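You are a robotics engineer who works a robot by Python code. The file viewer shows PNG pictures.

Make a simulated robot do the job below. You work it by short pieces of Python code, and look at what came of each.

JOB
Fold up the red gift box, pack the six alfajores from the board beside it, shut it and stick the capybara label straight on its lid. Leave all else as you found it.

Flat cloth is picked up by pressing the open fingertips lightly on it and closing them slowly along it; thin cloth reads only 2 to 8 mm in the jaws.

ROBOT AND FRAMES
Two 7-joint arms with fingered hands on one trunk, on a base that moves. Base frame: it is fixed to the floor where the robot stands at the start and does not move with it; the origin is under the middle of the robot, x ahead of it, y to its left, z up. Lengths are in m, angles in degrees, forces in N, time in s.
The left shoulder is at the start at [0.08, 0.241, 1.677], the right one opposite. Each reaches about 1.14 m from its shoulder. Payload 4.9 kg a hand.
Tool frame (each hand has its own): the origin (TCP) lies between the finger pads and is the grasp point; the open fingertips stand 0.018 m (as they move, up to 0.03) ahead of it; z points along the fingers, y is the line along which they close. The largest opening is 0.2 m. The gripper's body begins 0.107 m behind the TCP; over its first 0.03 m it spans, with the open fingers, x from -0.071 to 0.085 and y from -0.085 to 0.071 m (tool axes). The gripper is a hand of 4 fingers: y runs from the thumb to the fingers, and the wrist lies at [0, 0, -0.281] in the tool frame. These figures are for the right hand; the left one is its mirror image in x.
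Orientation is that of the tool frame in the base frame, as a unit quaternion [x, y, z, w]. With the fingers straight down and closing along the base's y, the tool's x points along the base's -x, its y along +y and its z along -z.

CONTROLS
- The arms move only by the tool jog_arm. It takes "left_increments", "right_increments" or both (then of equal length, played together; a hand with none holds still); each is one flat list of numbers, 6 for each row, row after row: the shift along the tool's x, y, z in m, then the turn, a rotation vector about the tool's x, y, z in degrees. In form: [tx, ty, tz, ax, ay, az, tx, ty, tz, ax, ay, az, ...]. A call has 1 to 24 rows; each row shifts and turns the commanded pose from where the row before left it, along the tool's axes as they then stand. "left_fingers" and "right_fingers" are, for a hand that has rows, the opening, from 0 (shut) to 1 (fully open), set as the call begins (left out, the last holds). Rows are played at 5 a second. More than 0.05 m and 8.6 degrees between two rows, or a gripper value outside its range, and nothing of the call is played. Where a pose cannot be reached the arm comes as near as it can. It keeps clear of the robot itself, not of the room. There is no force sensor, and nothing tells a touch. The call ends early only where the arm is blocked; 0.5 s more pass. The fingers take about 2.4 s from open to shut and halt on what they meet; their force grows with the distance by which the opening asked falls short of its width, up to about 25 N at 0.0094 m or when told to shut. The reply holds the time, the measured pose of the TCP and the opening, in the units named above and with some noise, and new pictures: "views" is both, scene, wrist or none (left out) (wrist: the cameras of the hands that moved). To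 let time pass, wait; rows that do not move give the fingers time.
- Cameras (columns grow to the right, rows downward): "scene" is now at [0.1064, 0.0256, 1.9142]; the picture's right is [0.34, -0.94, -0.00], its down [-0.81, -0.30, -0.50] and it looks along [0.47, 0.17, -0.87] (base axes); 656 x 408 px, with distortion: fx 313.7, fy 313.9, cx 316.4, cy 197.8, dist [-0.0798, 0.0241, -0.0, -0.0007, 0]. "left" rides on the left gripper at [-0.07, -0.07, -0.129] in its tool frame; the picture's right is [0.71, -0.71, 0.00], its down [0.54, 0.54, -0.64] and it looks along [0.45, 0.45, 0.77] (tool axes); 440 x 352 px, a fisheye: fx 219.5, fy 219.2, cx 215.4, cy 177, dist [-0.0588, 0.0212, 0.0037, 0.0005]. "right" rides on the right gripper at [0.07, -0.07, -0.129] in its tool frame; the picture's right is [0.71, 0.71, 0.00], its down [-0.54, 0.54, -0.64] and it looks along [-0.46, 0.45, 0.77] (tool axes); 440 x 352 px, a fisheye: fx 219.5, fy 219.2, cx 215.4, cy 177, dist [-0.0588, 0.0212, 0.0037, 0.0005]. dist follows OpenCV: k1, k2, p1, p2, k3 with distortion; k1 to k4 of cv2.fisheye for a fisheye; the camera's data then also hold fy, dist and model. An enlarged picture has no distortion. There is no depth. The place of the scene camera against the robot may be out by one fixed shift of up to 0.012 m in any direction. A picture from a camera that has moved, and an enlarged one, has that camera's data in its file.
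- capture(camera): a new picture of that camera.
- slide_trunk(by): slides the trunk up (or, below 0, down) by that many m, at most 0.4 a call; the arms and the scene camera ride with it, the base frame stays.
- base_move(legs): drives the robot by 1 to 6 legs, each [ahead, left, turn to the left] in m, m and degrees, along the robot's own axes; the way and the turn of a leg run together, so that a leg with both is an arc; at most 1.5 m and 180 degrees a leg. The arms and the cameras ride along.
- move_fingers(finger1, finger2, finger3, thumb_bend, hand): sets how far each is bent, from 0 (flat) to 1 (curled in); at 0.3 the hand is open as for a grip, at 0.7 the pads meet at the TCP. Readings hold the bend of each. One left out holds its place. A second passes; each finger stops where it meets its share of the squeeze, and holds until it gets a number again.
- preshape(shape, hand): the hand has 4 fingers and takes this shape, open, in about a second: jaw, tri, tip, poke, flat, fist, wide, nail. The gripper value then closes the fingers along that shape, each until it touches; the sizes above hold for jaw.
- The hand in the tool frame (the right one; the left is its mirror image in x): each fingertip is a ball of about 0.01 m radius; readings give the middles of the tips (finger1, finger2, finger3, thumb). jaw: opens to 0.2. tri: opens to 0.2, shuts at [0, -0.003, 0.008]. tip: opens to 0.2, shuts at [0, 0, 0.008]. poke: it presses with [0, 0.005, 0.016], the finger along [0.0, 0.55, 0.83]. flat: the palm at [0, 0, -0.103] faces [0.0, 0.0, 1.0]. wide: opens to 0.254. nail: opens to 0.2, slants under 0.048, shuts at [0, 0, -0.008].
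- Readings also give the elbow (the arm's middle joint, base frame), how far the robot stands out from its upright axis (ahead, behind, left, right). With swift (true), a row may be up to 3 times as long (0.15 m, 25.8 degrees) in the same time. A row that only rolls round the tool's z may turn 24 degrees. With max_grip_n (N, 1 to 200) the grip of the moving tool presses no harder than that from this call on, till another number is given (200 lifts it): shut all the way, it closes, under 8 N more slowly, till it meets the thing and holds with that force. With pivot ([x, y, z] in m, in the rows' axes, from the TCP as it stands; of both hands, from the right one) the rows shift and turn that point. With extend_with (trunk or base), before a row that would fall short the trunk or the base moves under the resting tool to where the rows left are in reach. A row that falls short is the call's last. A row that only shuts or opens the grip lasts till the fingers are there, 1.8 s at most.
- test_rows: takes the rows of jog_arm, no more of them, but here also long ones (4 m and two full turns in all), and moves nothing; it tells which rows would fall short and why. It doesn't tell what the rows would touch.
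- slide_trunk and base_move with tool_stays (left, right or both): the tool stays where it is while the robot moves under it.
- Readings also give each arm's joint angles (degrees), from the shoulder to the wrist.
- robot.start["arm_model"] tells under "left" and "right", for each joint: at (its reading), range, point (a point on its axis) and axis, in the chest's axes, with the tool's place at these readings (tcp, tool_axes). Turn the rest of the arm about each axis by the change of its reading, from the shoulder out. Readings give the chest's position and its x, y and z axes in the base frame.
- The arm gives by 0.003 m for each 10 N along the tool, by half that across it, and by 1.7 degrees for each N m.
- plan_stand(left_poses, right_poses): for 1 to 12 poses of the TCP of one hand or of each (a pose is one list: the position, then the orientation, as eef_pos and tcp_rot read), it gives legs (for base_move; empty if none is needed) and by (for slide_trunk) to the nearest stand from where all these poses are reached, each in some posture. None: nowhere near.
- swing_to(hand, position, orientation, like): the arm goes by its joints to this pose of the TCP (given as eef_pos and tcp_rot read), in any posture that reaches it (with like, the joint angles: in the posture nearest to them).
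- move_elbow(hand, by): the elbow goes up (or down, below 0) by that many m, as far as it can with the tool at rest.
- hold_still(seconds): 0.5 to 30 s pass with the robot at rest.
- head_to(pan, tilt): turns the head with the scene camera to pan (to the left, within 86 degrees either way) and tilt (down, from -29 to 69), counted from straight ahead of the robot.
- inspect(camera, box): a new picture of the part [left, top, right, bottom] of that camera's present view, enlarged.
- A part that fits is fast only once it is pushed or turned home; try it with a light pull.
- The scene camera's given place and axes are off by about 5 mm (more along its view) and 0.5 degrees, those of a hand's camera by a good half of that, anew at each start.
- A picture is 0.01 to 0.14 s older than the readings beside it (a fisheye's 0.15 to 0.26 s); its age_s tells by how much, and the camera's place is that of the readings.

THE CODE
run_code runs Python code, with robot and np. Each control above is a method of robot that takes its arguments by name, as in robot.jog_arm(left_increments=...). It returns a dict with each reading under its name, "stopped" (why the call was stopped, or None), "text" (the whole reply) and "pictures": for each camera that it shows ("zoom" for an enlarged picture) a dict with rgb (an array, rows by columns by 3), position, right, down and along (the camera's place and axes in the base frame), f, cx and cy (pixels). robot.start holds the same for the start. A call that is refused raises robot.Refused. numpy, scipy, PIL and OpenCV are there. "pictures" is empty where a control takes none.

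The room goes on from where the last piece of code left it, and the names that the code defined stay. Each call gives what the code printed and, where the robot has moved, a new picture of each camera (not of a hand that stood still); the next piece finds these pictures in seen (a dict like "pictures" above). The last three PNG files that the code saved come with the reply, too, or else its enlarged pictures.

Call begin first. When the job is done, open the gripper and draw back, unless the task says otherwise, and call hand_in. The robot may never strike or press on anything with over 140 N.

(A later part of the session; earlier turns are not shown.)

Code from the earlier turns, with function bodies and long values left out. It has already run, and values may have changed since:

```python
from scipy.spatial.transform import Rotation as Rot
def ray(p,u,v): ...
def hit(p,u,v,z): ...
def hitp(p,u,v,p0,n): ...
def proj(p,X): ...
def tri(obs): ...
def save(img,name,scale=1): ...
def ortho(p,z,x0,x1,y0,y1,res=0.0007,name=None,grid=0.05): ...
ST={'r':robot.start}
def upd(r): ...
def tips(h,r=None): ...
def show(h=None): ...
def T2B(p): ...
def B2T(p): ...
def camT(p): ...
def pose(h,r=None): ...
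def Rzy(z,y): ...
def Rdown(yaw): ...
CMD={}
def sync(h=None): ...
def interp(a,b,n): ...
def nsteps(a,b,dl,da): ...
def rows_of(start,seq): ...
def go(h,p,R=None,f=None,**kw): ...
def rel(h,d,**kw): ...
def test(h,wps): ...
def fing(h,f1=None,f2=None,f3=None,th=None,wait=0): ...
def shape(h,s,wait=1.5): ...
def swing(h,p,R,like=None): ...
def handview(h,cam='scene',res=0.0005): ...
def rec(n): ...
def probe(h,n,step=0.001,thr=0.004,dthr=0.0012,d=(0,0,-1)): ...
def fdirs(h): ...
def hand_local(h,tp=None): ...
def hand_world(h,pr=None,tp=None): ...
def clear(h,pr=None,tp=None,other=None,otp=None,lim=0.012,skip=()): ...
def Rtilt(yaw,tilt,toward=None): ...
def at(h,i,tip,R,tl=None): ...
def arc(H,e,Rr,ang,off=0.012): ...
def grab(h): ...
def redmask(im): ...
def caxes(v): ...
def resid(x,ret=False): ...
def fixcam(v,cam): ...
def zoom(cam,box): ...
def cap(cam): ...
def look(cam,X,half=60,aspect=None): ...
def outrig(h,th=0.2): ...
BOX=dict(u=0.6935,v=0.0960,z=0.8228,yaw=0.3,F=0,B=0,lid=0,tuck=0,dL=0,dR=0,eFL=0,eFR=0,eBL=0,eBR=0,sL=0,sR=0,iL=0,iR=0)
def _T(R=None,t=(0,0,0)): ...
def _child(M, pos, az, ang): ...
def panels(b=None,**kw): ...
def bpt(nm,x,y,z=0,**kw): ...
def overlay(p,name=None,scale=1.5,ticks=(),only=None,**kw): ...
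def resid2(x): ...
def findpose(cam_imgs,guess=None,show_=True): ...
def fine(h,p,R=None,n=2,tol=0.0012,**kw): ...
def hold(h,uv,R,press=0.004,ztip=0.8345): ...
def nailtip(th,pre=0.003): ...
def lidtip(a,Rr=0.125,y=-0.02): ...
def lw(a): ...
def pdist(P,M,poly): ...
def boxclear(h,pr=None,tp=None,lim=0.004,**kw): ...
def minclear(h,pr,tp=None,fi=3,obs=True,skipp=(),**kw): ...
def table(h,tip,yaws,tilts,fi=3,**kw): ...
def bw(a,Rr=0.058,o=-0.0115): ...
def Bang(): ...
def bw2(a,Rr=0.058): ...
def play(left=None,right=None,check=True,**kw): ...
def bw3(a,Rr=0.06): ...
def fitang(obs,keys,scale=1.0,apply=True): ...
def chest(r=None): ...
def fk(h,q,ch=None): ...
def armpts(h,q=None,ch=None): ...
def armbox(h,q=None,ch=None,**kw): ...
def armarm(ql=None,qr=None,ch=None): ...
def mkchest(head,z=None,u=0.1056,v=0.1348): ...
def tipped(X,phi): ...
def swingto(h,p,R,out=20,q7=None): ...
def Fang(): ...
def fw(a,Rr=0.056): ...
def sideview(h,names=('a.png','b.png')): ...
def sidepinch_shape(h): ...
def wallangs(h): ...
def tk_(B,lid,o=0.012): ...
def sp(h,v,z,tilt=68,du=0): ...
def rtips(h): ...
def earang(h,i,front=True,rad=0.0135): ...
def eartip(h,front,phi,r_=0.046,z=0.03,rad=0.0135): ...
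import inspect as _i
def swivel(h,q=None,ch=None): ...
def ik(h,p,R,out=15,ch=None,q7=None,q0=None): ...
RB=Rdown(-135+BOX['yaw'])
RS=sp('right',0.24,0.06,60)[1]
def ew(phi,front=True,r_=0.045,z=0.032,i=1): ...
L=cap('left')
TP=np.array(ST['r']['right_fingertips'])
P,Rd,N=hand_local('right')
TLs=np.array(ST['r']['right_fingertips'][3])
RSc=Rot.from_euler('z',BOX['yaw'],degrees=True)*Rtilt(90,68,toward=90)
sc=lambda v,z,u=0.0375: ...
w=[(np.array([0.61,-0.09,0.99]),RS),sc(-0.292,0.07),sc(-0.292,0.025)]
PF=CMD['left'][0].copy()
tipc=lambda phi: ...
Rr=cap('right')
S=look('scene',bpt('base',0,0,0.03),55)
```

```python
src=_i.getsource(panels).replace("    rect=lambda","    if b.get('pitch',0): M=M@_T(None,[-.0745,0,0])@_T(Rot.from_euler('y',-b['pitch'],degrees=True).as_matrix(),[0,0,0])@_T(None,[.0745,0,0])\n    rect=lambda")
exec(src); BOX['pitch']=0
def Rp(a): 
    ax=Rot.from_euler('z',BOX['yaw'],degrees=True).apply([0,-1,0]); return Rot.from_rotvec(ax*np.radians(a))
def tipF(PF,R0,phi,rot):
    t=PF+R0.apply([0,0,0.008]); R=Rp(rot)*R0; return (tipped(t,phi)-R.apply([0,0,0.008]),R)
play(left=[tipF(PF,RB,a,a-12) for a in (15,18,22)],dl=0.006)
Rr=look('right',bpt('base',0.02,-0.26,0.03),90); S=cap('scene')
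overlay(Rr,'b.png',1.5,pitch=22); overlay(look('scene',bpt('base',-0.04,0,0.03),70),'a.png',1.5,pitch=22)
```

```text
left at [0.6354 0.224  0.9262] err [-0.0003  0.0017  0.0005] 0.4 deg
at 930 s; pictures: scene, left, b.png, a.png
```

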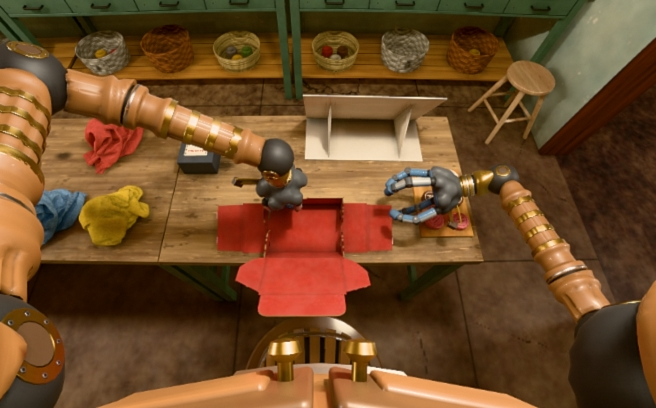

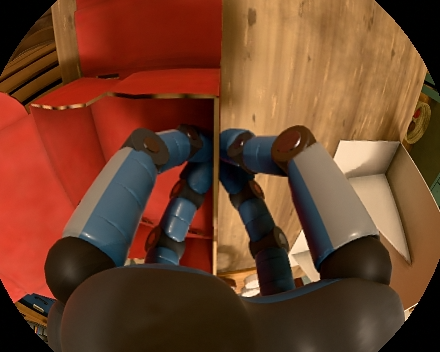

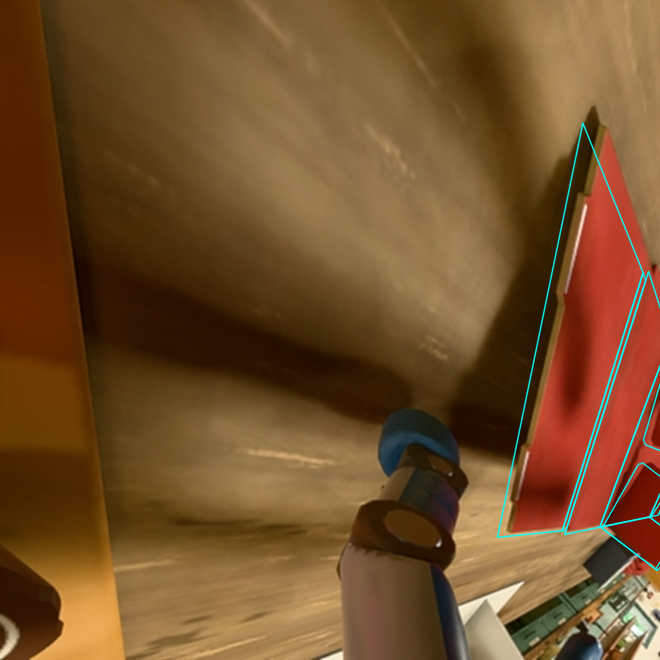

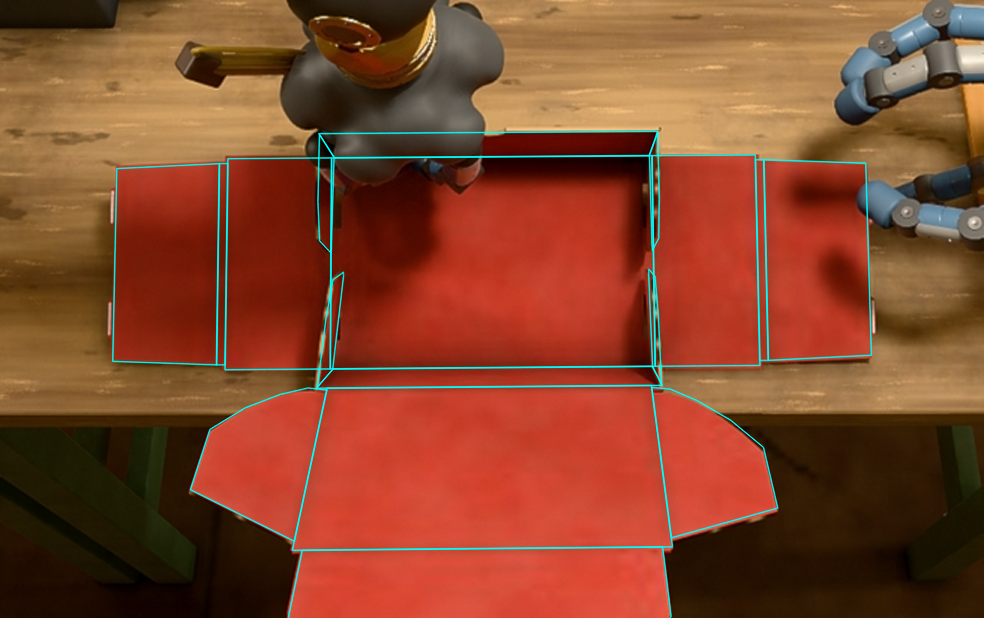

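```python
play(right=[sc(-0.28,0.0135),sc(-0.234,0.0135)],dl=0.008)
print(tips('right')[3]-bpt('base',0,0,0))
Rr=look('right',bpt('base',0.02,-0.26,0.03),90); overlay(Rr,'b.png',1.2,pitch=22)
play(left=[tipF(PF,RB,a,max(a-12,0)) for a in (18,14,10,6,3,0)],dl=0.006)
Rr=look('right',bpt('base',0.02,-0.2,0.03),110); overlay(Rr,'c.png',1.2,sR=14,iR=10)
overlay(look('scene',bpt('base',-0.0,0,0.03),60),'a.png',1.5,sR=14,iR=10)
print(ST['r']['right_bend'],tips('right')[3]-bpt('base',0,0,0))
```

```text
right at [ 0.6253 -0.0317  0.9449] err [-0.0003 -0.0012  0.0002] 0.2 deg
[ 0.0403 -0.2381  0.0107]
left at [0.6645 0.2236 0.8709] err [ 0.0003  0.0009 -0.0001] 0.5 deg
[0.57, 0.57, 0.57, 0.3] [ 0.0418 -0.2299  0.0173]
at 936 s; pictures: scene, right, left, b.png, c.png, a.png
```

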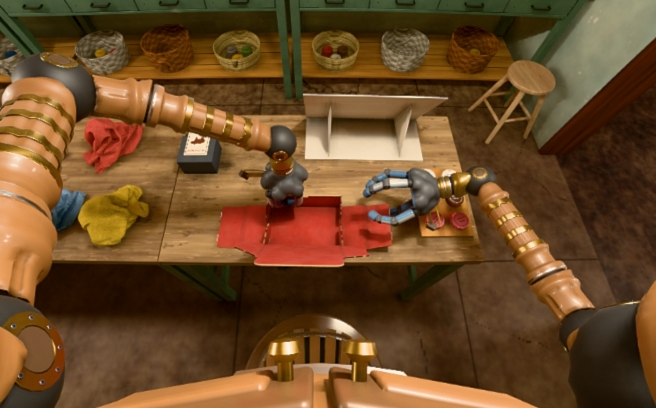

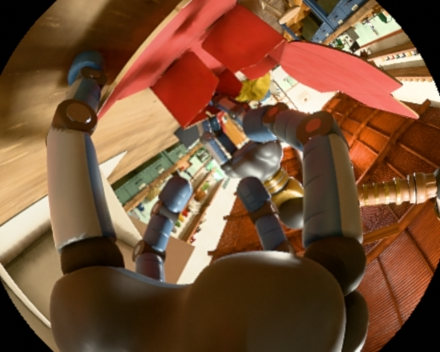

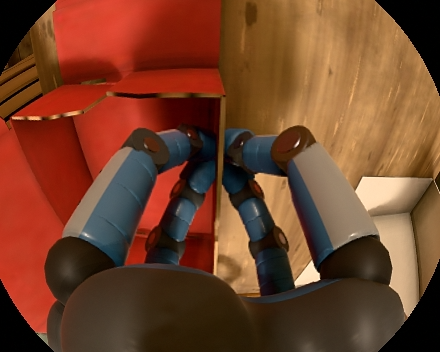

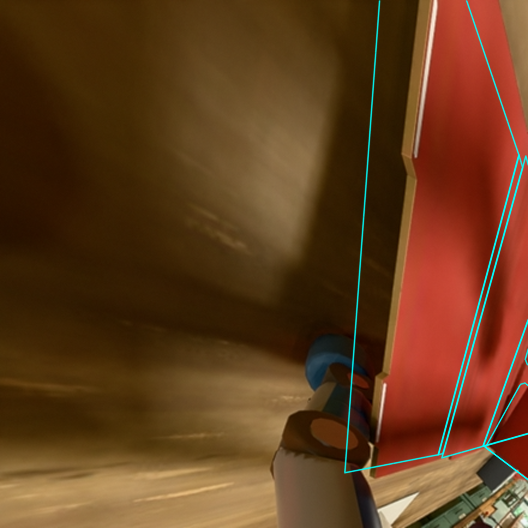

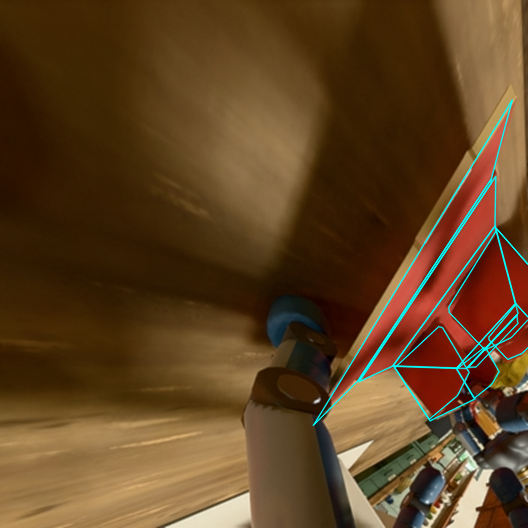

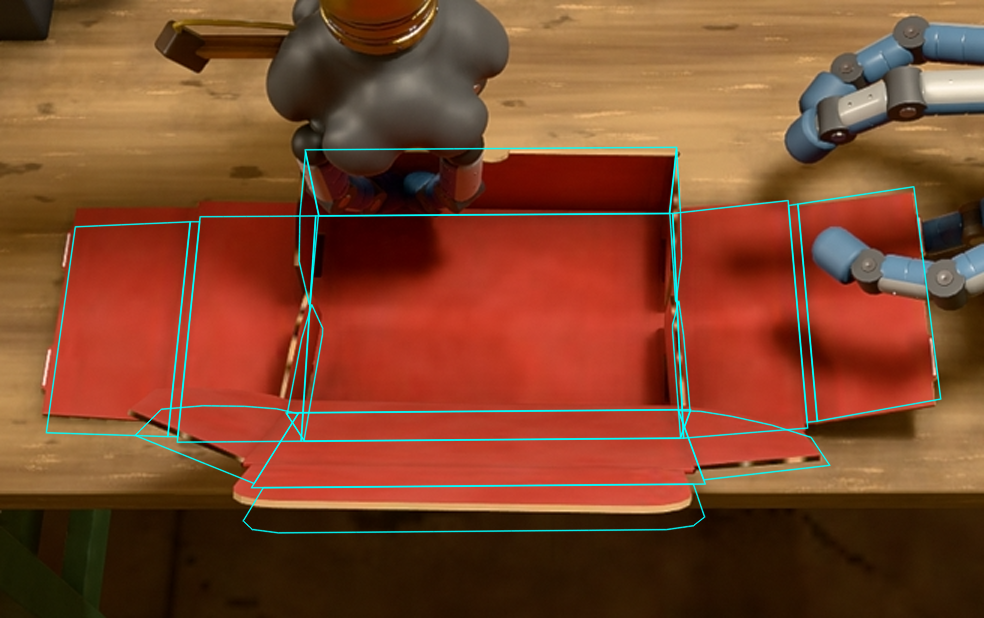

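```python
rel('left',[0,0,-0.003],dl=0.002,quiet=True)
BOX.update(u=0.589,v=0.1665,yaw=-0.3,F=86)
def sw(s,i,d=0.04,y=0.035): return at('right',3,bpt('iR',d,y,-0.0115,sR=s,iR=i),RSc,tl=TLs)
print(bpt('iR',0.04,0.035,-0.0115,sR=14,iR=10)-bpt('base',0,0,0))
path=[(22,12),(30,18),(40,22),(50,24),(60,24),(70,24),(80,24),(90,26)]
for s,i in path: print(s,boxclear('right',sw(s,i),lim=0.005,sR=s,iR=i),clear('right',sw(s,i)))
test('right',[sw(*a) for a in path])
```

```text
[ 0.0338 -0.2334  0.0256]
22 {'iR:thT': 0.003, 'iR:th': 0.003} {}
30 {'iR:thT': 0.003} {}
40 {'iR:thT': 0.003} {}
50 {'iR:thT': 0.003} {}
60 {'iR:thT': 0.003} {}
70 {'iR:thT': 0.002} {}
80 {'iR:thT': 0.002} {}
90 {'iR:thT': 0.002} {}
every row is in reach
right fingertips at the last pose, as now bent (base frame): [[0.589, 0.022, 1.048], [0.633, 0.033, 1.087], [0.672, 0.012, 1.048], [0.625, -0.029, 0.94]]
at 937 s; pictures: scene
```

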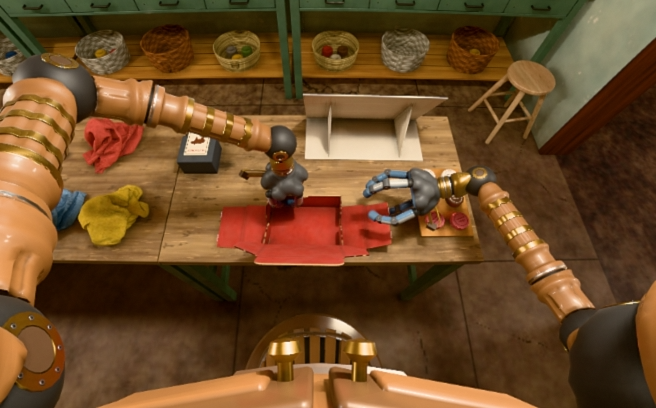

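```python
play(right=[sw(*a) for a in path[:5]],dl=0.008,tol=0.012)
print(ST['r']['right_bend'],tips('right')[3]-bpt('base',0,0,0), pose('left')[0]-CMD['left'][0])
Rr=cap('right'); overlay(Rr,'c.png',2,sR=60,iR=24)
overlay(look('scene',bpt('base',-0.0,0,0.03),60),'a.png',1.5,sR=60,iR=24)
```

```text
right at [0.6234 0.0339 1.0388] err [ 0.0008  0.0001 -0.0007] 0.3 deg
[0.57, 0.57, 0.57, 0.31] [ 0.0352 -0.1725  0.1055] [0.0008 0.     0.0018]
at 941 s; pictures: scene, right, c.png, a.png
```

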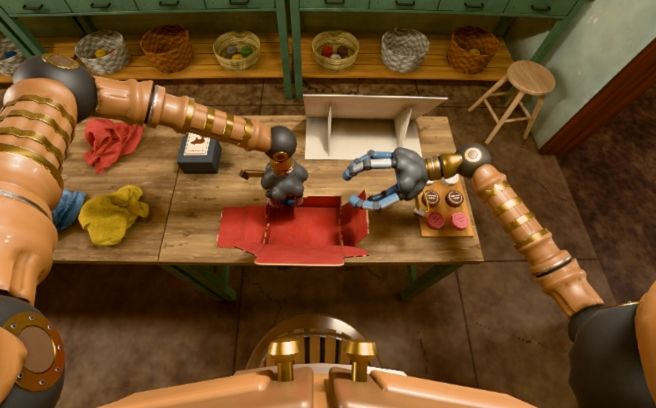

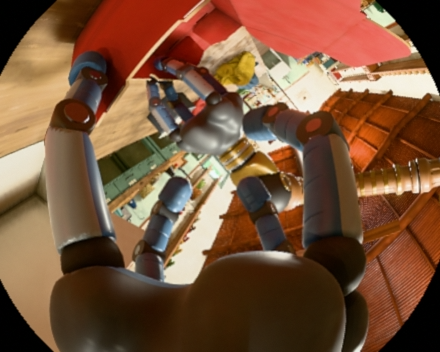

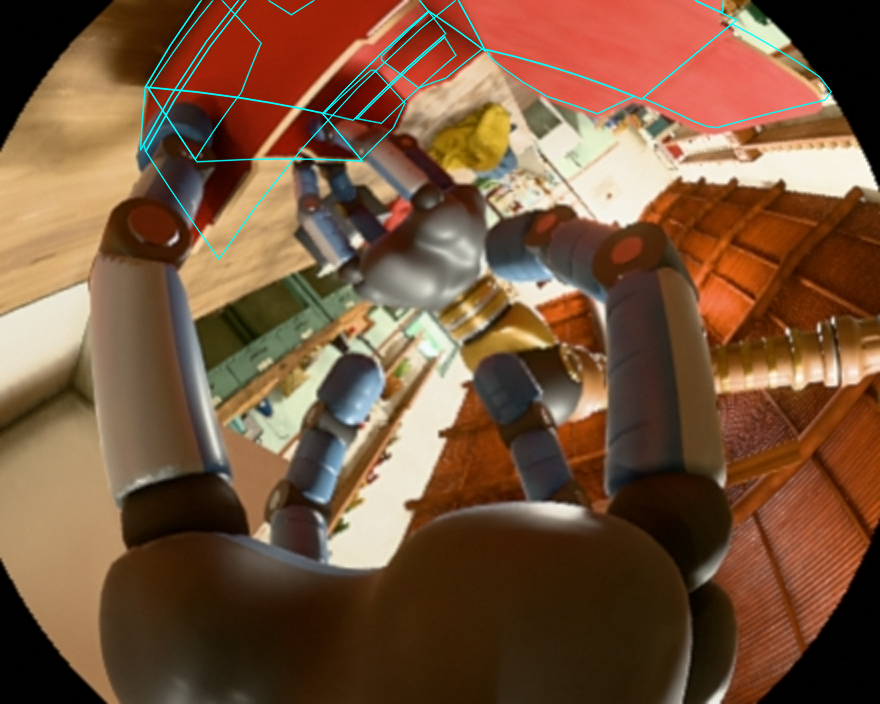

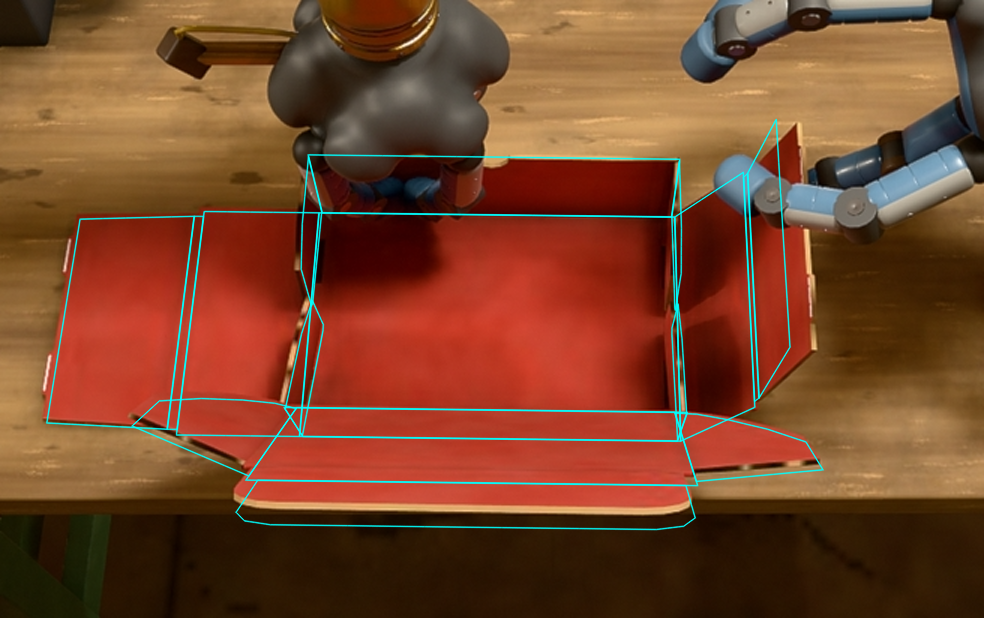

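```python
path=[(70,14),(80,14),(88,16),(90,28),(90,42)]
for s,i in path: print(s,i,boxclear('right',sw(s,i),lim=0.003,sR=s,iR=i),clear('right',sw(s,i)))
play(right=[sw(*a) for a in path],dl=0.008,tol=0.012)
print(ST['r']['right_bend'],tips('right')[3]-bpt('base',0,0,0), pose('left')[0]-CMD['left'][0])
Lf=look('left',bpt('base',0,-0.1,0.07),70); overlay(Lf,'c.png',1.3,sR=90,iR=42)
overlay(look('scene',bpt('base',-0.0,0,0.03),60),'a.png',1.5,sR=90,iR=42)
```

```text
70 14 {} {}
80 14 {} {}
88 16 {'iR:thT': 0.003} {}
90 28 {'iR:thT': 0.002} {}
90 42 {'iR:thT': 0.001} {}
right at [0.6239 0.1066 1.0472] err [ 0.0009 -0.002  -0.001 ] 0.7 deg
[0.57, 0.57, 0.57, 0.31] [ 0.0356 -0.1008  0.1142] [0.0008 0.     0.0016]
at 944 s; pictures: scene, right, c.png, a.png
```

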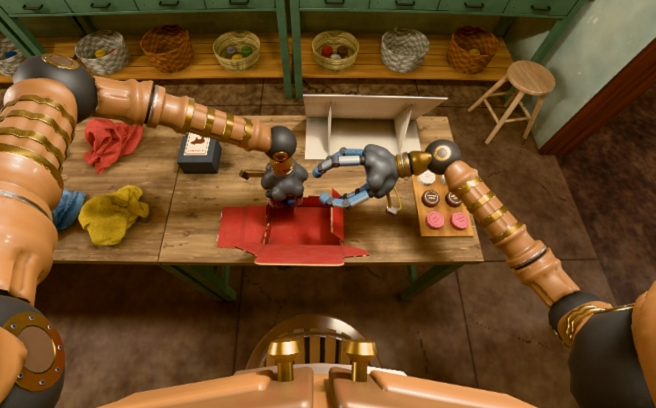

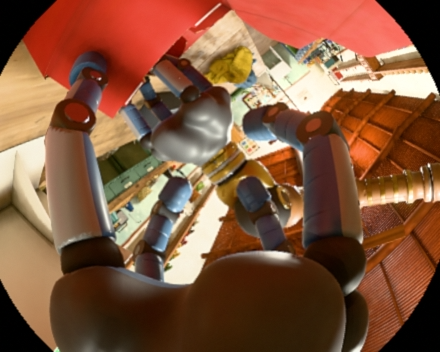

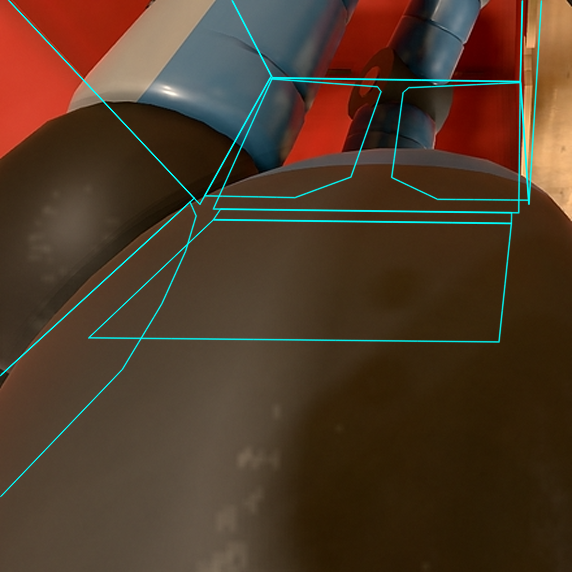

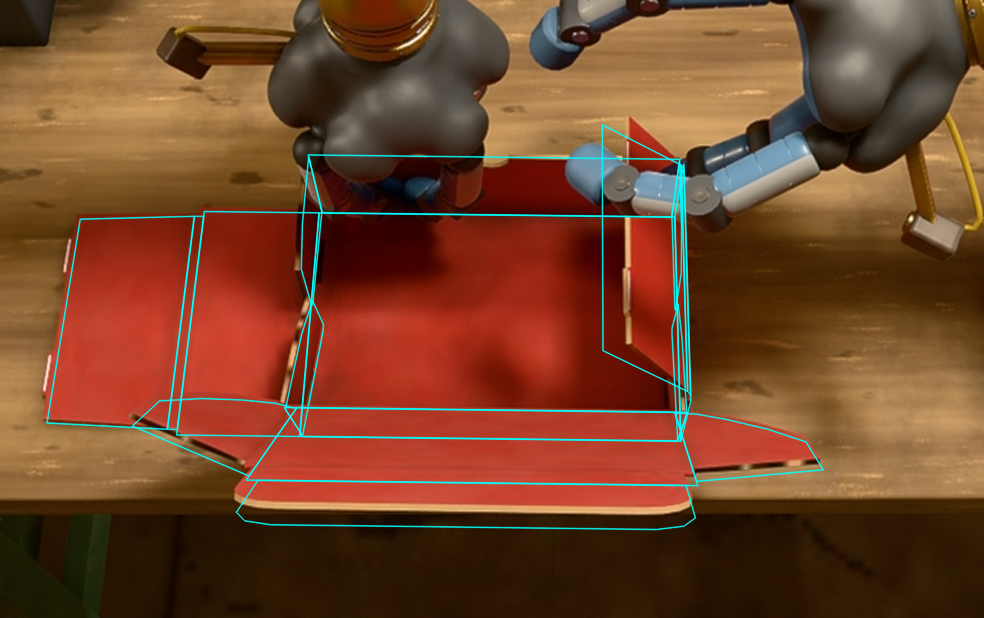

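```python
play(right=[sw(*a) for a in [(90,20),(80,8),(65,4),(50,2)]],dl=0.01,tol=0.012)
rel('right',[0,-0.04,0.01],dl=0.015)
S=look('scene',bpt('base',-0.0,-0.05,0.03),55); findpose([S,cap('left')])
overlay(S,'a.png',1.5,sR=55,iR=4,ticks=[('iR','sR',(.073,-.068),range(40,81,5))])
Rr=cap('right'); overlay(Rr,'c.png',2,sR=55,iR=4)
```

```text
right at [0.6222 0.0019 1.0163] err [-0.0001 -0.0013 -0.0007] 0.3 deg
right at [ 0.6207 -0.0362  1.0276] err [-0.0017  0.0006  0.0006] 0.4 deg
box [0.5892 0.1598] yaw -0.22 3 res 0.0105
at 948 s; pictures: scene, right, a.png, c.png
```

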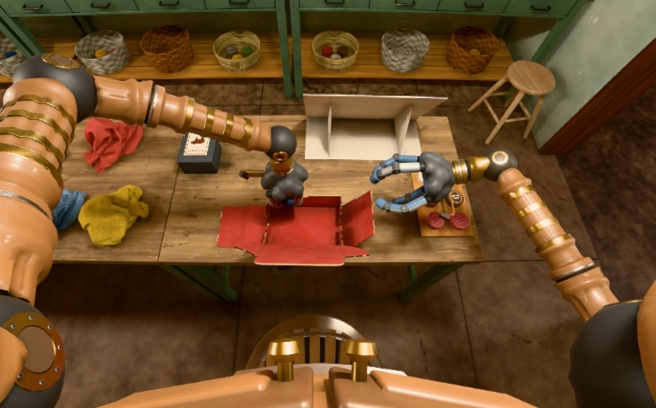

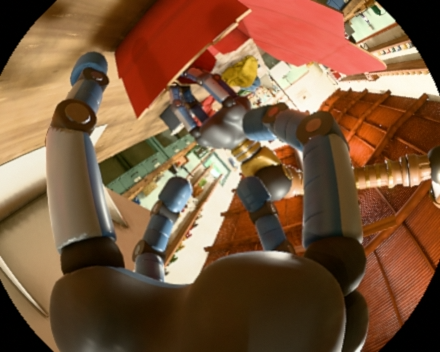

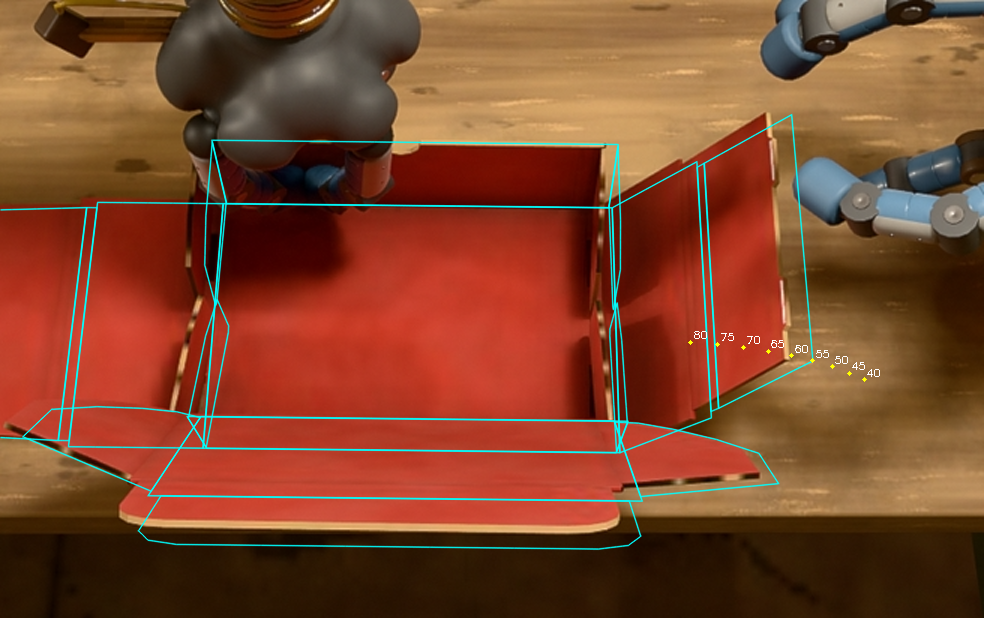

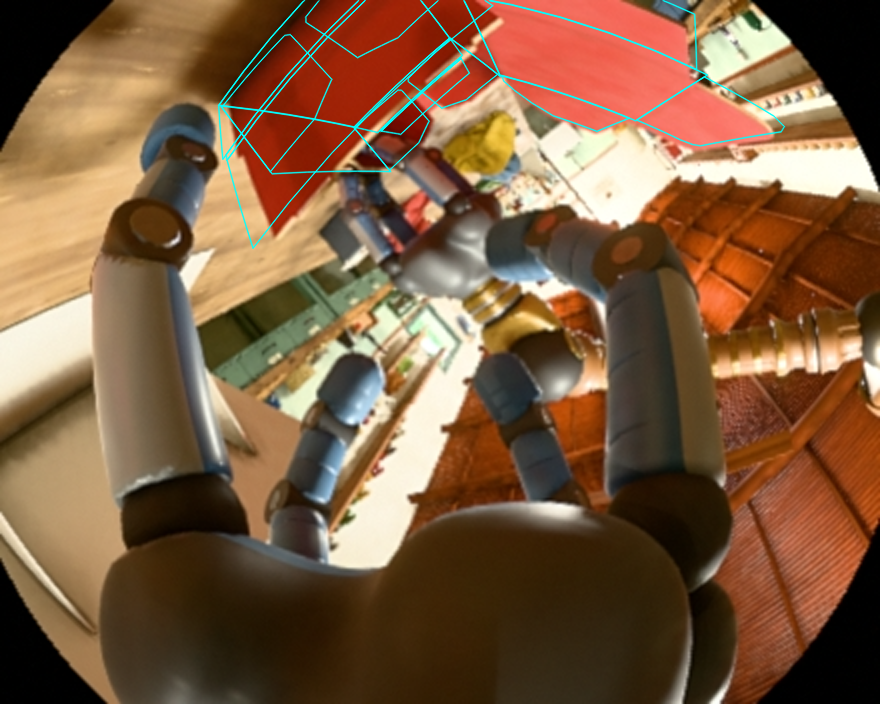

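```python
BOX.update(u=0.589,v=0.1677,yaw=-0.3,F=86,B=88,lid=-27,sR=55,iR=2)
def jawtips(h,g):
    r_=0.01+0.1*g; return fdirs(h)*r_+[0,0,0.008]
def rollpose(h,s,i,tilt,g,d=0.05,rad=0.0095,du=0.0):
    S_='R' if h=='right' else 'L'; sg=1 if h=='right' else -1
    U=bpt('i'+S_,d,0,-rad,**{'s'+S_:s,'i'+S_:i}); Rz=Rot.from_euler('z',BOX['yaw'],degrees=True)
    uh=Rz.apply([1,0,0]); t=np.radians(tilt); e=Rz.apply([0,sg*np.cos(t),np.sin(t)]); z=Rz.apply([0,sg*np.sin(t),-np.cos(t)])
    R=Rzy(z,uh+e); sep=(0.01+0.1*g)*np.sqrt(2); C=U-e*sep/2+uh*du
    return (C-z*0.008,R)
def rollsolve(h,i,zl,d=0.05,rad=0.0095,gap=0.0,s=90):
    S_='R' if h=='right' else 'L'
    U=bpt('i'+S_,d,0,-rad,**{'s'+S_:s,'i'+S_:i}); Lw=bpt('s'+S_,zl,0,-rad-gap,**{'s'+S_:s}); e=U-Lw
    return round(float(np.degrees(np.arctan2(e[2],np.hypot(e[0],e[1])))),1),round(float((np.linalg.norm(e)/np.sqrt(2)-0.01)/0.1),3)
SCHED=[(50,0,68,0.3),(62,6,70,0.3),(76,12,70,0.3),(90,16,70,0.3),(90,35,58,0.42),(90,55,48,0.47),(90,75,42,0.47)]
for i,zl in ((90,0.038),(110,0.033),(130,0.03),(150,0.027),(165,0.025),(178,0.024)): SCHED.append((90,i)+rollsolve('right',i,zl))
q=None
for s,i,t,g in SCHED:
    pr=rollpose('right',s,i,t,g); tp=jawtips('right',g)
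    q,e,ea=ik('right',pr[0],pr[1],out=45,q0=q if q is not None else [89,31,-99,87,101,-82,-50])
    print((s,i,t,g),boxclear('right',pr,tp,lim=0.006,sR=s,iR=i),clear('right',pr,tp),q.round(0),round(e,4),armarm(qr=q))
```

```text
(50, 0, 68, 0.3) {'iR:f1': -0.005, 'iR:f2': -0.005, 'iR:f1T': -0.003, 'iR:f2T': -0.003} {} [  99.   29. -106.   85.   97.  -82.  -55.] 0.0 0.352
(62, 6, 70, 0.3) {'iR:f1': 0.001, 'iR:f2': 0.001, 'iR:f1T': -0.002, 'iR:f2T': -0.002} {} [  99.   30. -109.   88.  100.  -80.  -53.] 0.0 0.352
(76, 12, 70, 0.3) {'iR:f1': 0.004, 'iR:f2': 0.004, 'iR:f1T': -0.002, 'iR:f2T': -0.002} {} [  98.   30. -112.   92.  100.  -76.  -49.] 0.0 0.352
(90, 16, 70, 0.3) {'sR:thT': 0.003, 'sR:f3T': 0.003, 'tR:thT': 0.003, 'tR:f3T': 0.003, 'iR:f1T': -0.002, 'iR:thT': 0.003, 'iR:f2T': -0.002, 'iR:f3T': 0.003} {} [  96.   30. -115.   94.   99.  -71.  -47.] 0.0 0.352
(90, 35, 58, 0.42) {'sR:thT': 0.005, 'sR:f3T': 0.005, 'iR:f1T': -0.002, 'iR:f2T': -0.002} {} [  94.   32. -116.  102.   85.  -69.  -35.] 0.0 0.314
(90, 55, 48, 0.47) {'sR:thT': 0.004, 'sR:f3T': 0.004, 'iR:f1T': -0.002, 'iR:f2T': -0.002} {} [  90.   33. -116.  107.   73.  -69.  -23.] 0.0 0.272
(90, 75, 42, 0.47) {'eFR:f3T': 0.001, 'eBR:thT': 0.002, 'sR:thT': -0.001, 'sR:f3T': -0.001, 'iR:f1T': -0.002, 'iR:f2T': -0.002} {} [  86.   34. -116.  108.   66.  -69.  -17.] 0.0 0.242
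(90, 90, 38.0, 0.472) {'eFR:f3T': 0.0, 'eBR:thT': 0.001, 'sR:thT': -0.002, 'sR:f3T': -0.002, 'iR:f1T': -0.002, 'iR:f2T': -0.002} {} [  84.   34. -115.  108.   62.  -70.  -13.] 0.0 0.224
(90, 110, 29.3, 0.424) {'eFR:f3T': -0.0, 'eBR:thT': 0.001, 'sR:thT': -0.002, 'sR:f3T': -0.002, 'iR:f1T': -0.002, 'iR:f2T': -0.002} {} [  78.   34. -114.  109.   53.  -74.   -5.] 0.0 0.187
(90, 130, 20.1, 0.347) {'eFR:f3T': 0.0, 'eBR:thT': 0.002, 'sR:thT': -0.002, 'sR:f3T': -0.002, 'iR:f1T': -0.002, 'iR:f2T': -0.002} {} [  71.   34. -113.  110.   45.  -79.    3.] 0.0 0.148
(90, 150, 11.6, 0.25) {'eFR:f3T': -0.0, 'eBR:thT': 0.002, 'sR:thT': -0.002, 'sR:f3T': -0.002, 'iR:f1T': -0.002, 'iR:f2T': -0.002} {} [  65.   34. -111.  109.   39.  -85.    8.] 0.0 0.114
(90, 165, 6.0, 0.167) {'eFR:f3T': -0.0, 'eBR:thT': 0.002, 'sR:f3': 0.006, 'sR:thT': -0.002, 'sR:th': 0.006, 'sR:f3T': -0.002, 'iR:f1T': -0.002, 'iR:f2T': -0.002} {} [  60.   34. -109.  108.   35.  -90.   11.] 0.0 0.093
(90, 178, 1.0, 0.089) {'eFR:f2T': 0.004, 'eFR:f3T': -0.0, 'eBR:f1T': 0.002, 'eBR:thT': 0.002, 'sR:f3': 0.005, 'sR:f1T': 0.006, 'sR:thT': -0.002, 'sR:f2T': 0.006, 'sR:th': 0.005, 'sR:f3T': -0.002, 'iR:f1': 0.005, 'iR:f2': 0.005, 'iR:f1T': -0.002, 'iR:thT': 0.006, 'iR:f2T': -0.002, 'iR:f3T': 0.006} {} [  57.   34. -108.  107.   33.  -94.   13.] 0.0 0.075
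at 948 s; pictures: none, as the robot has not moved
```

```python
rel('right',[0,-0.03,0.0],dl=0.02,quiet=True)
shape('right','jaw',0.5)
p0=rollpose('right',50,0,68,0.3)
w=[(p0[0]+[0,-0.05,0.06],p0[1]),(p0[0]+[0,-0.03,0.0],p0[1])]
test('right',w+[rollpose('right',*a) for a in SCHED])
go('right',CMD['right'][0]+[0,0,0.001],f=0.3,grip=200,quiet=True); upd(robot.hold_still(seconds=1.5))
print(ST['r']['right_fingertips'])
play(right=w,dl=0.02,da=8)
play(right=[rollpose('right',*a) for a in SCHED[:4]],dl=0.008,tol=0.012)
def rep(h): 
    M=np.linalg.inv(panels()['base'][0]); T=(M@np.c_[tips(h),np.ones(4)].T).T[:,:3]
    print(h,'tips',T.round(4).tolist(),'bend',ST['r'][h+'_bend'],'errL',(pose('left')[0]-CMD['left'][0]).round(4),'errR',(pose('right')[0]-CMD['right'][0]).round(4))
rep('right')
overlay(look('scene',bpt('base',-0.0,-0.05,0.03),55),'a.png',1.5,sR=90,iR=16)
overlay(cap('right'),'c.png',2,sR=90,iR=16)
```

```text
every row is in reach
right fingertips at the last pose, as now bent (base frame): [[0.524, 0.063, 0.845], [0.678, 0.041, 0.847], [0.656, -0.113, 0.844], [0.502, -0.091, 0.844]]
[[0.0387, -0.0005, 0.0081], [0.0004, 0.0398, 0.0079], [-0.0405, 0.0006, 0.0076], [0.0, -0.0392, 0.0079]]
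right at [ 0.5866 -0.0874  0.891 ] err [-0.0012 -0.0018 -0.0003] 0.3 deg
right at [0.5877 0.0418 0.9278] err [-0.0006  0.0003  0.    ] 0.3 deg
right tips [[-0.0283, -0.1089, 0.1294], [0.0268, -0.1094, 0.1296], [0.0285, -0.1286, 0.0777], [-0.0283, -0.1279, 0.078]] bend [0.58, 0.58, 0.58, 0.58] errL [ 0.0007 -0.0003  0.0016] errR [-0.0006  0.0003  0.    ]
at 961 s; pictures: scene, right, a.png, c.png
```

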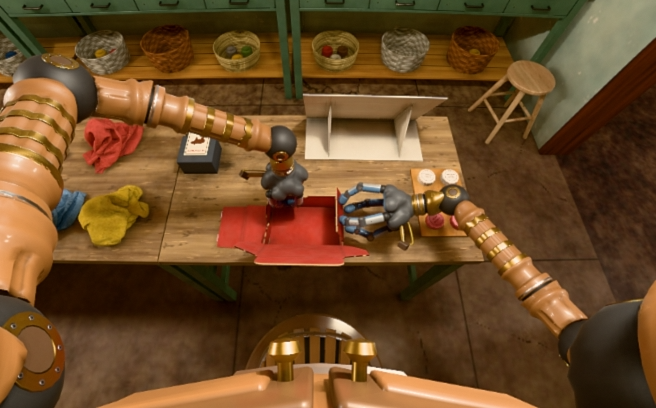

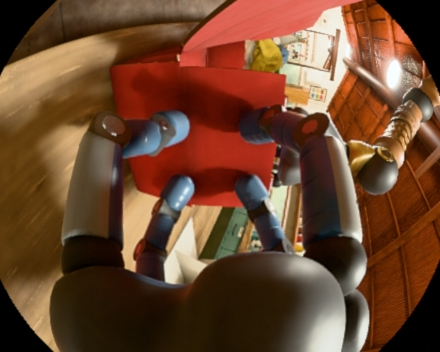

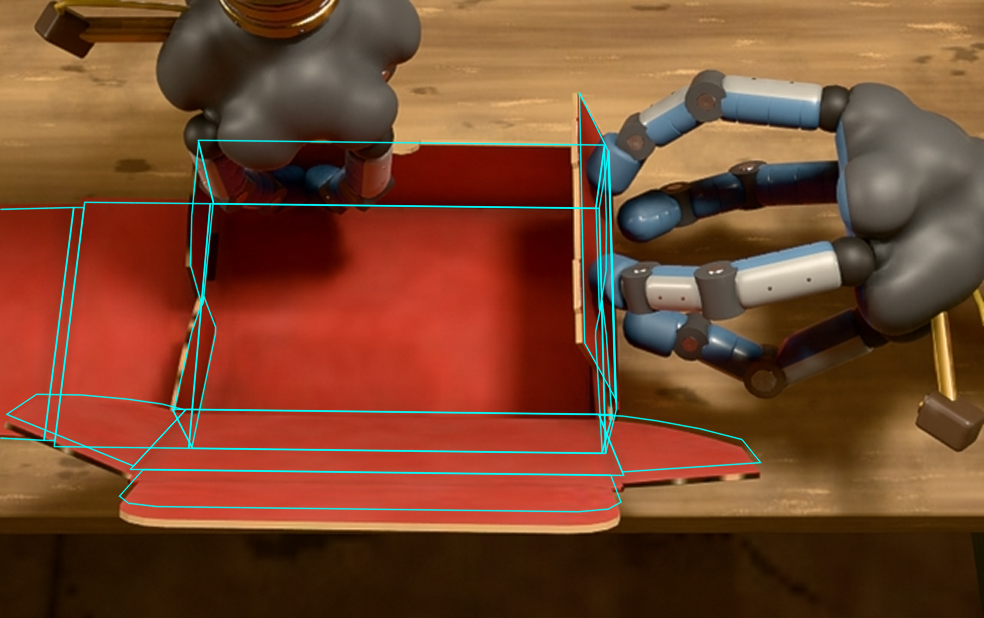

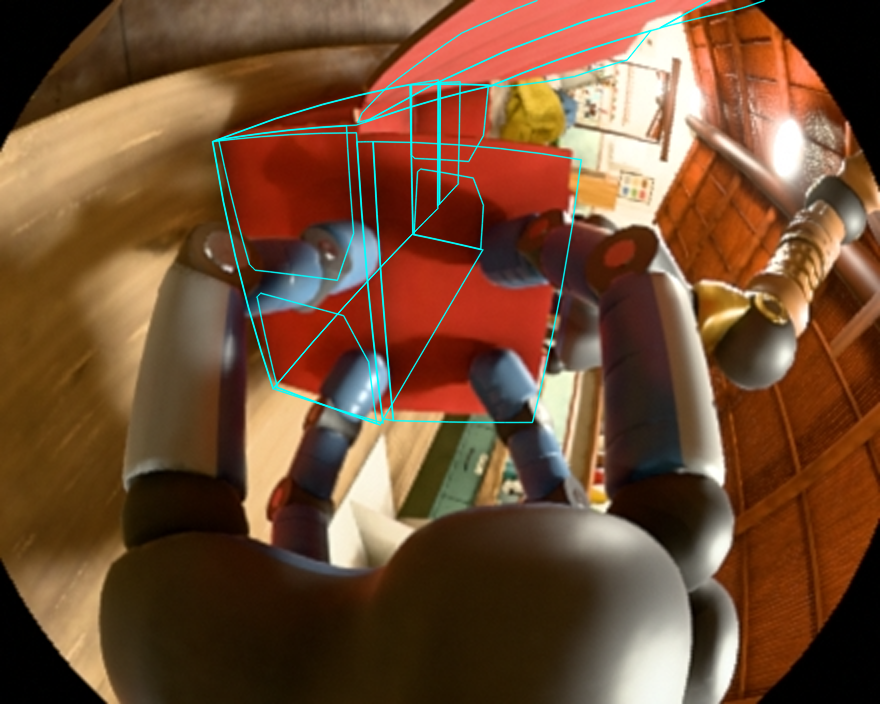

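```python
BOX['lid']=-29
SA=np.array(SCHED[3:]); GC={'right':0.3}
def rollto(h,i,**kw):
    t=np.interp(i,SA[:,1],SA[:,2]); g=float(np.interp(i,SA[:,1],SA[:,3]))
    if abs(g-GC[h])<0.018: g=GC[h]; f=None
    else: f=g; GC[h]=g
    pr=rollpose(h,90,i,t,g,**kw); go(h,pr[0],pr[1],f=f,dl=0.005,da=3,tol=0.012,quiet=True)
for i in (25,35,45,55,65,75,85,92):
    rollto('right',i)
rep('right')
overlay(look('scene',bpt('base',-0.0,-0.05,0.03),55),'a.png',1.5,sR=90,iR=92)
overlay(cap('right'),'c.png',2,sR=90,iR=92,only=['sR','tR','iR','base','B'])
```

```text
right tips [[-0.04, -0.0594, 0.0866], [0.0412, -0.0598, 0.0865], [0.0407, -0.124, 0.0385], [-0.04, -0.1234, 0.0379]] bend [0.51, 0.51, 0.51, 0.51] errL [ 0.0008 -0.0001  0.0017] errR [0.0007 0.0001 0.001 ]
at 968 s; pictures: scene, right, a.png, c.png
```

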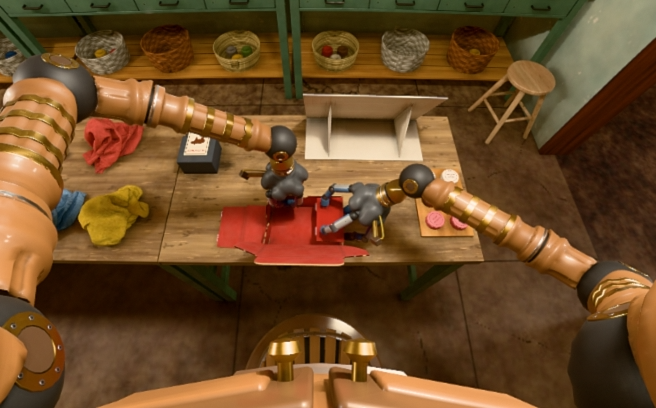

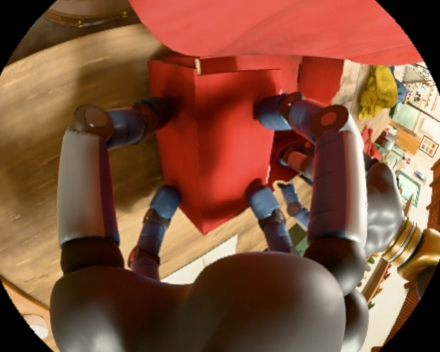

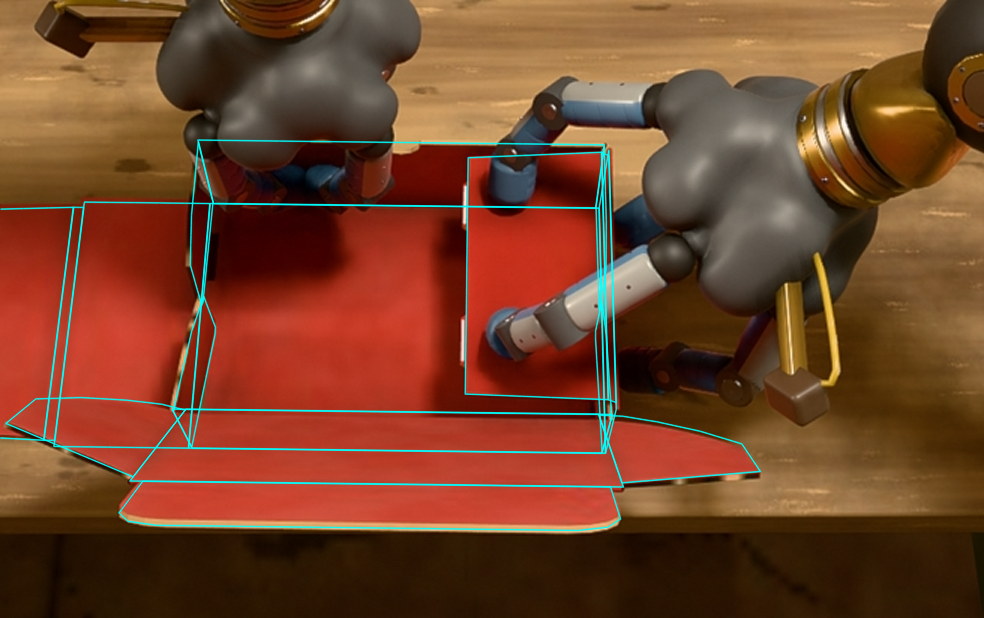

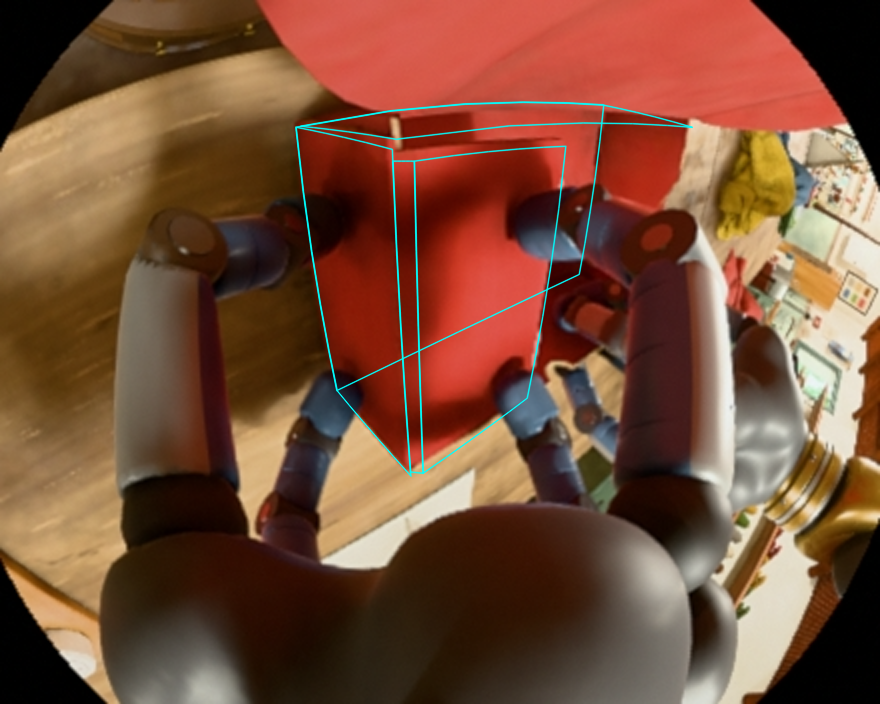

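```python
for i in (100,108,116,124,132,140,146,152):
    rollto('right',i)
rep('right'); print(armarm())
overlay(look('scene',bpt('base',-0.0,-0.05,0.03),55),'a.png',1.5,sR=90,iR=152)
overlay(look('right',bpt('base',0,-0.09,0.04),100),'c.png',1.6,sR=90,iR=152,only=['sR','tR','iR','base'])
```

```text
right tips [[-0.0322, -0.0663, 0.0398], [0.0326, -0.0665, 0.0413], [0.0313, -0.1306, 0.0273], [-0.0344, -0.1317, 0.0267]] bend [0.56, 0.56, 0.56, 0.54] errL [ 0.0008 -0.0001  0.0016] errR [-0.0001  0.0016  0.0011]
0.113
at 978 s; pictures: scene, right, a.png, c.png
```

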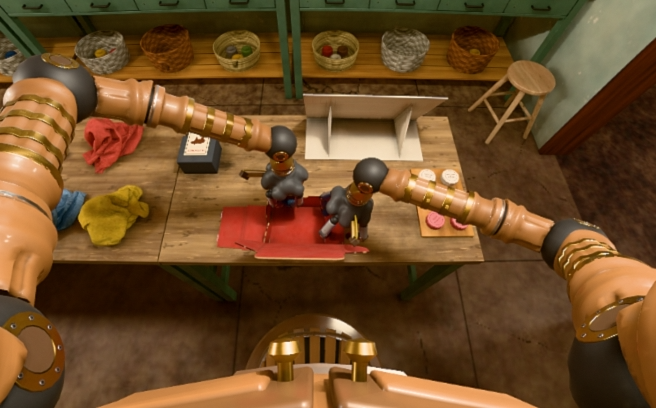

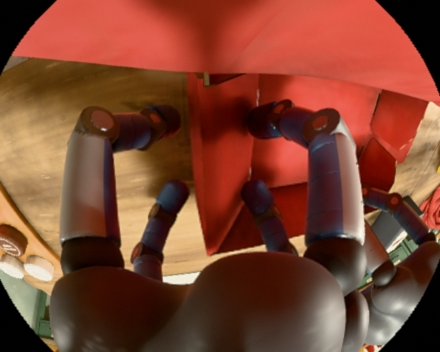

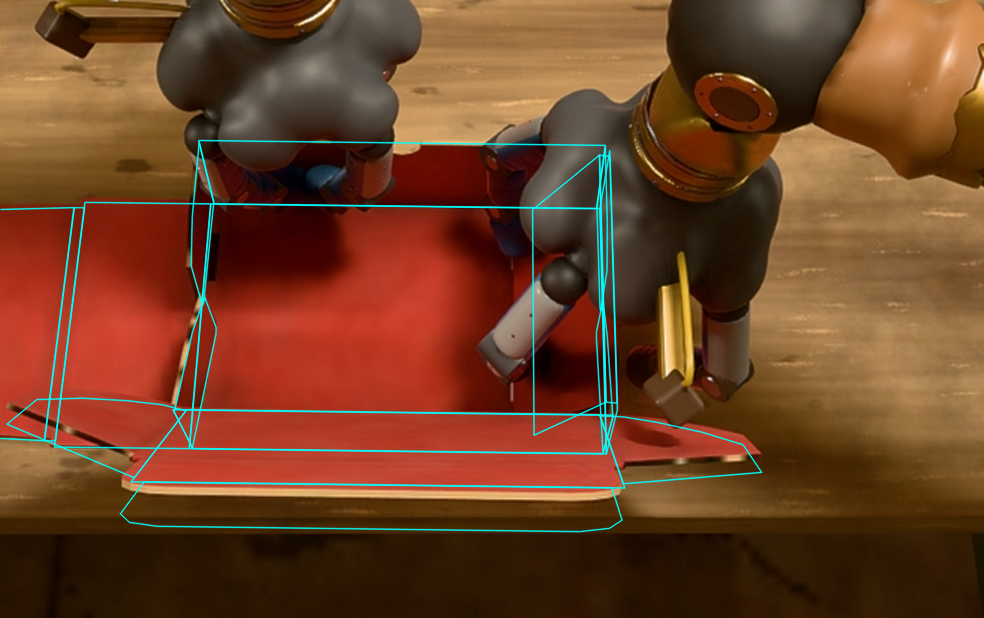

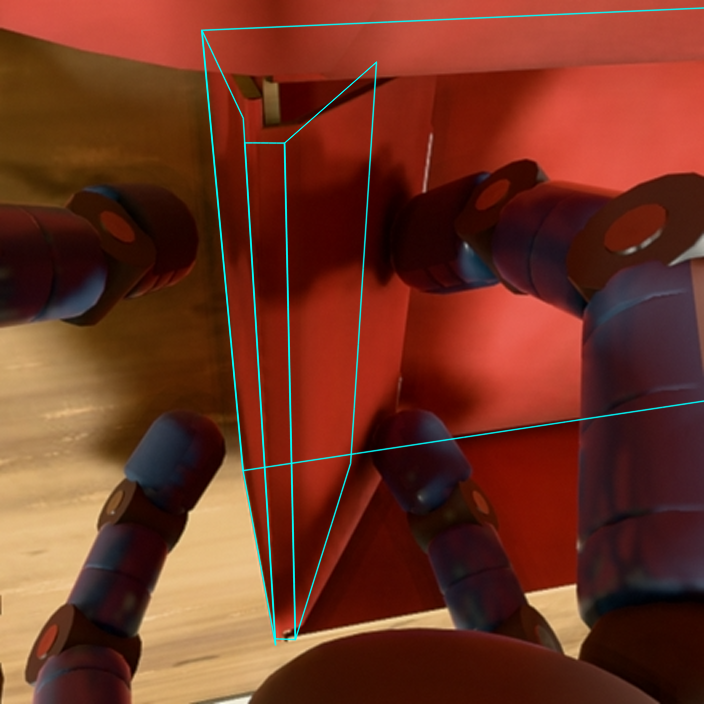

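```python
print(GC, ST['r']['right_finger_gap'])
upd(robot.hold_still(seconds=1.5)); rep('right'); print(ST['r']['right_finger_gap'])
overlay(look('right',bpt('base',0,-0.09,0.04),100),'c.png',1.6,sR=90,iR=142,only=['sR','tR','iR','base'])
```

```text
{'right': 0.23893333333333333} 0.0809
right tips [[-0.0323, -0.0665, 0.0395], [0.0326, -0.0667, 0.0412], [0.0312, -0.1308, 0.0271], [-0.0345, -0.1319, 0.0264]] bend [0.56, 0.56, 0.56, 0.54] errL [ 0.0008 -0.0001  0.0016] errR [-0.0002  0.0013  0.0009]
0.0809
at 983 s; pictures: scene, c.png
```

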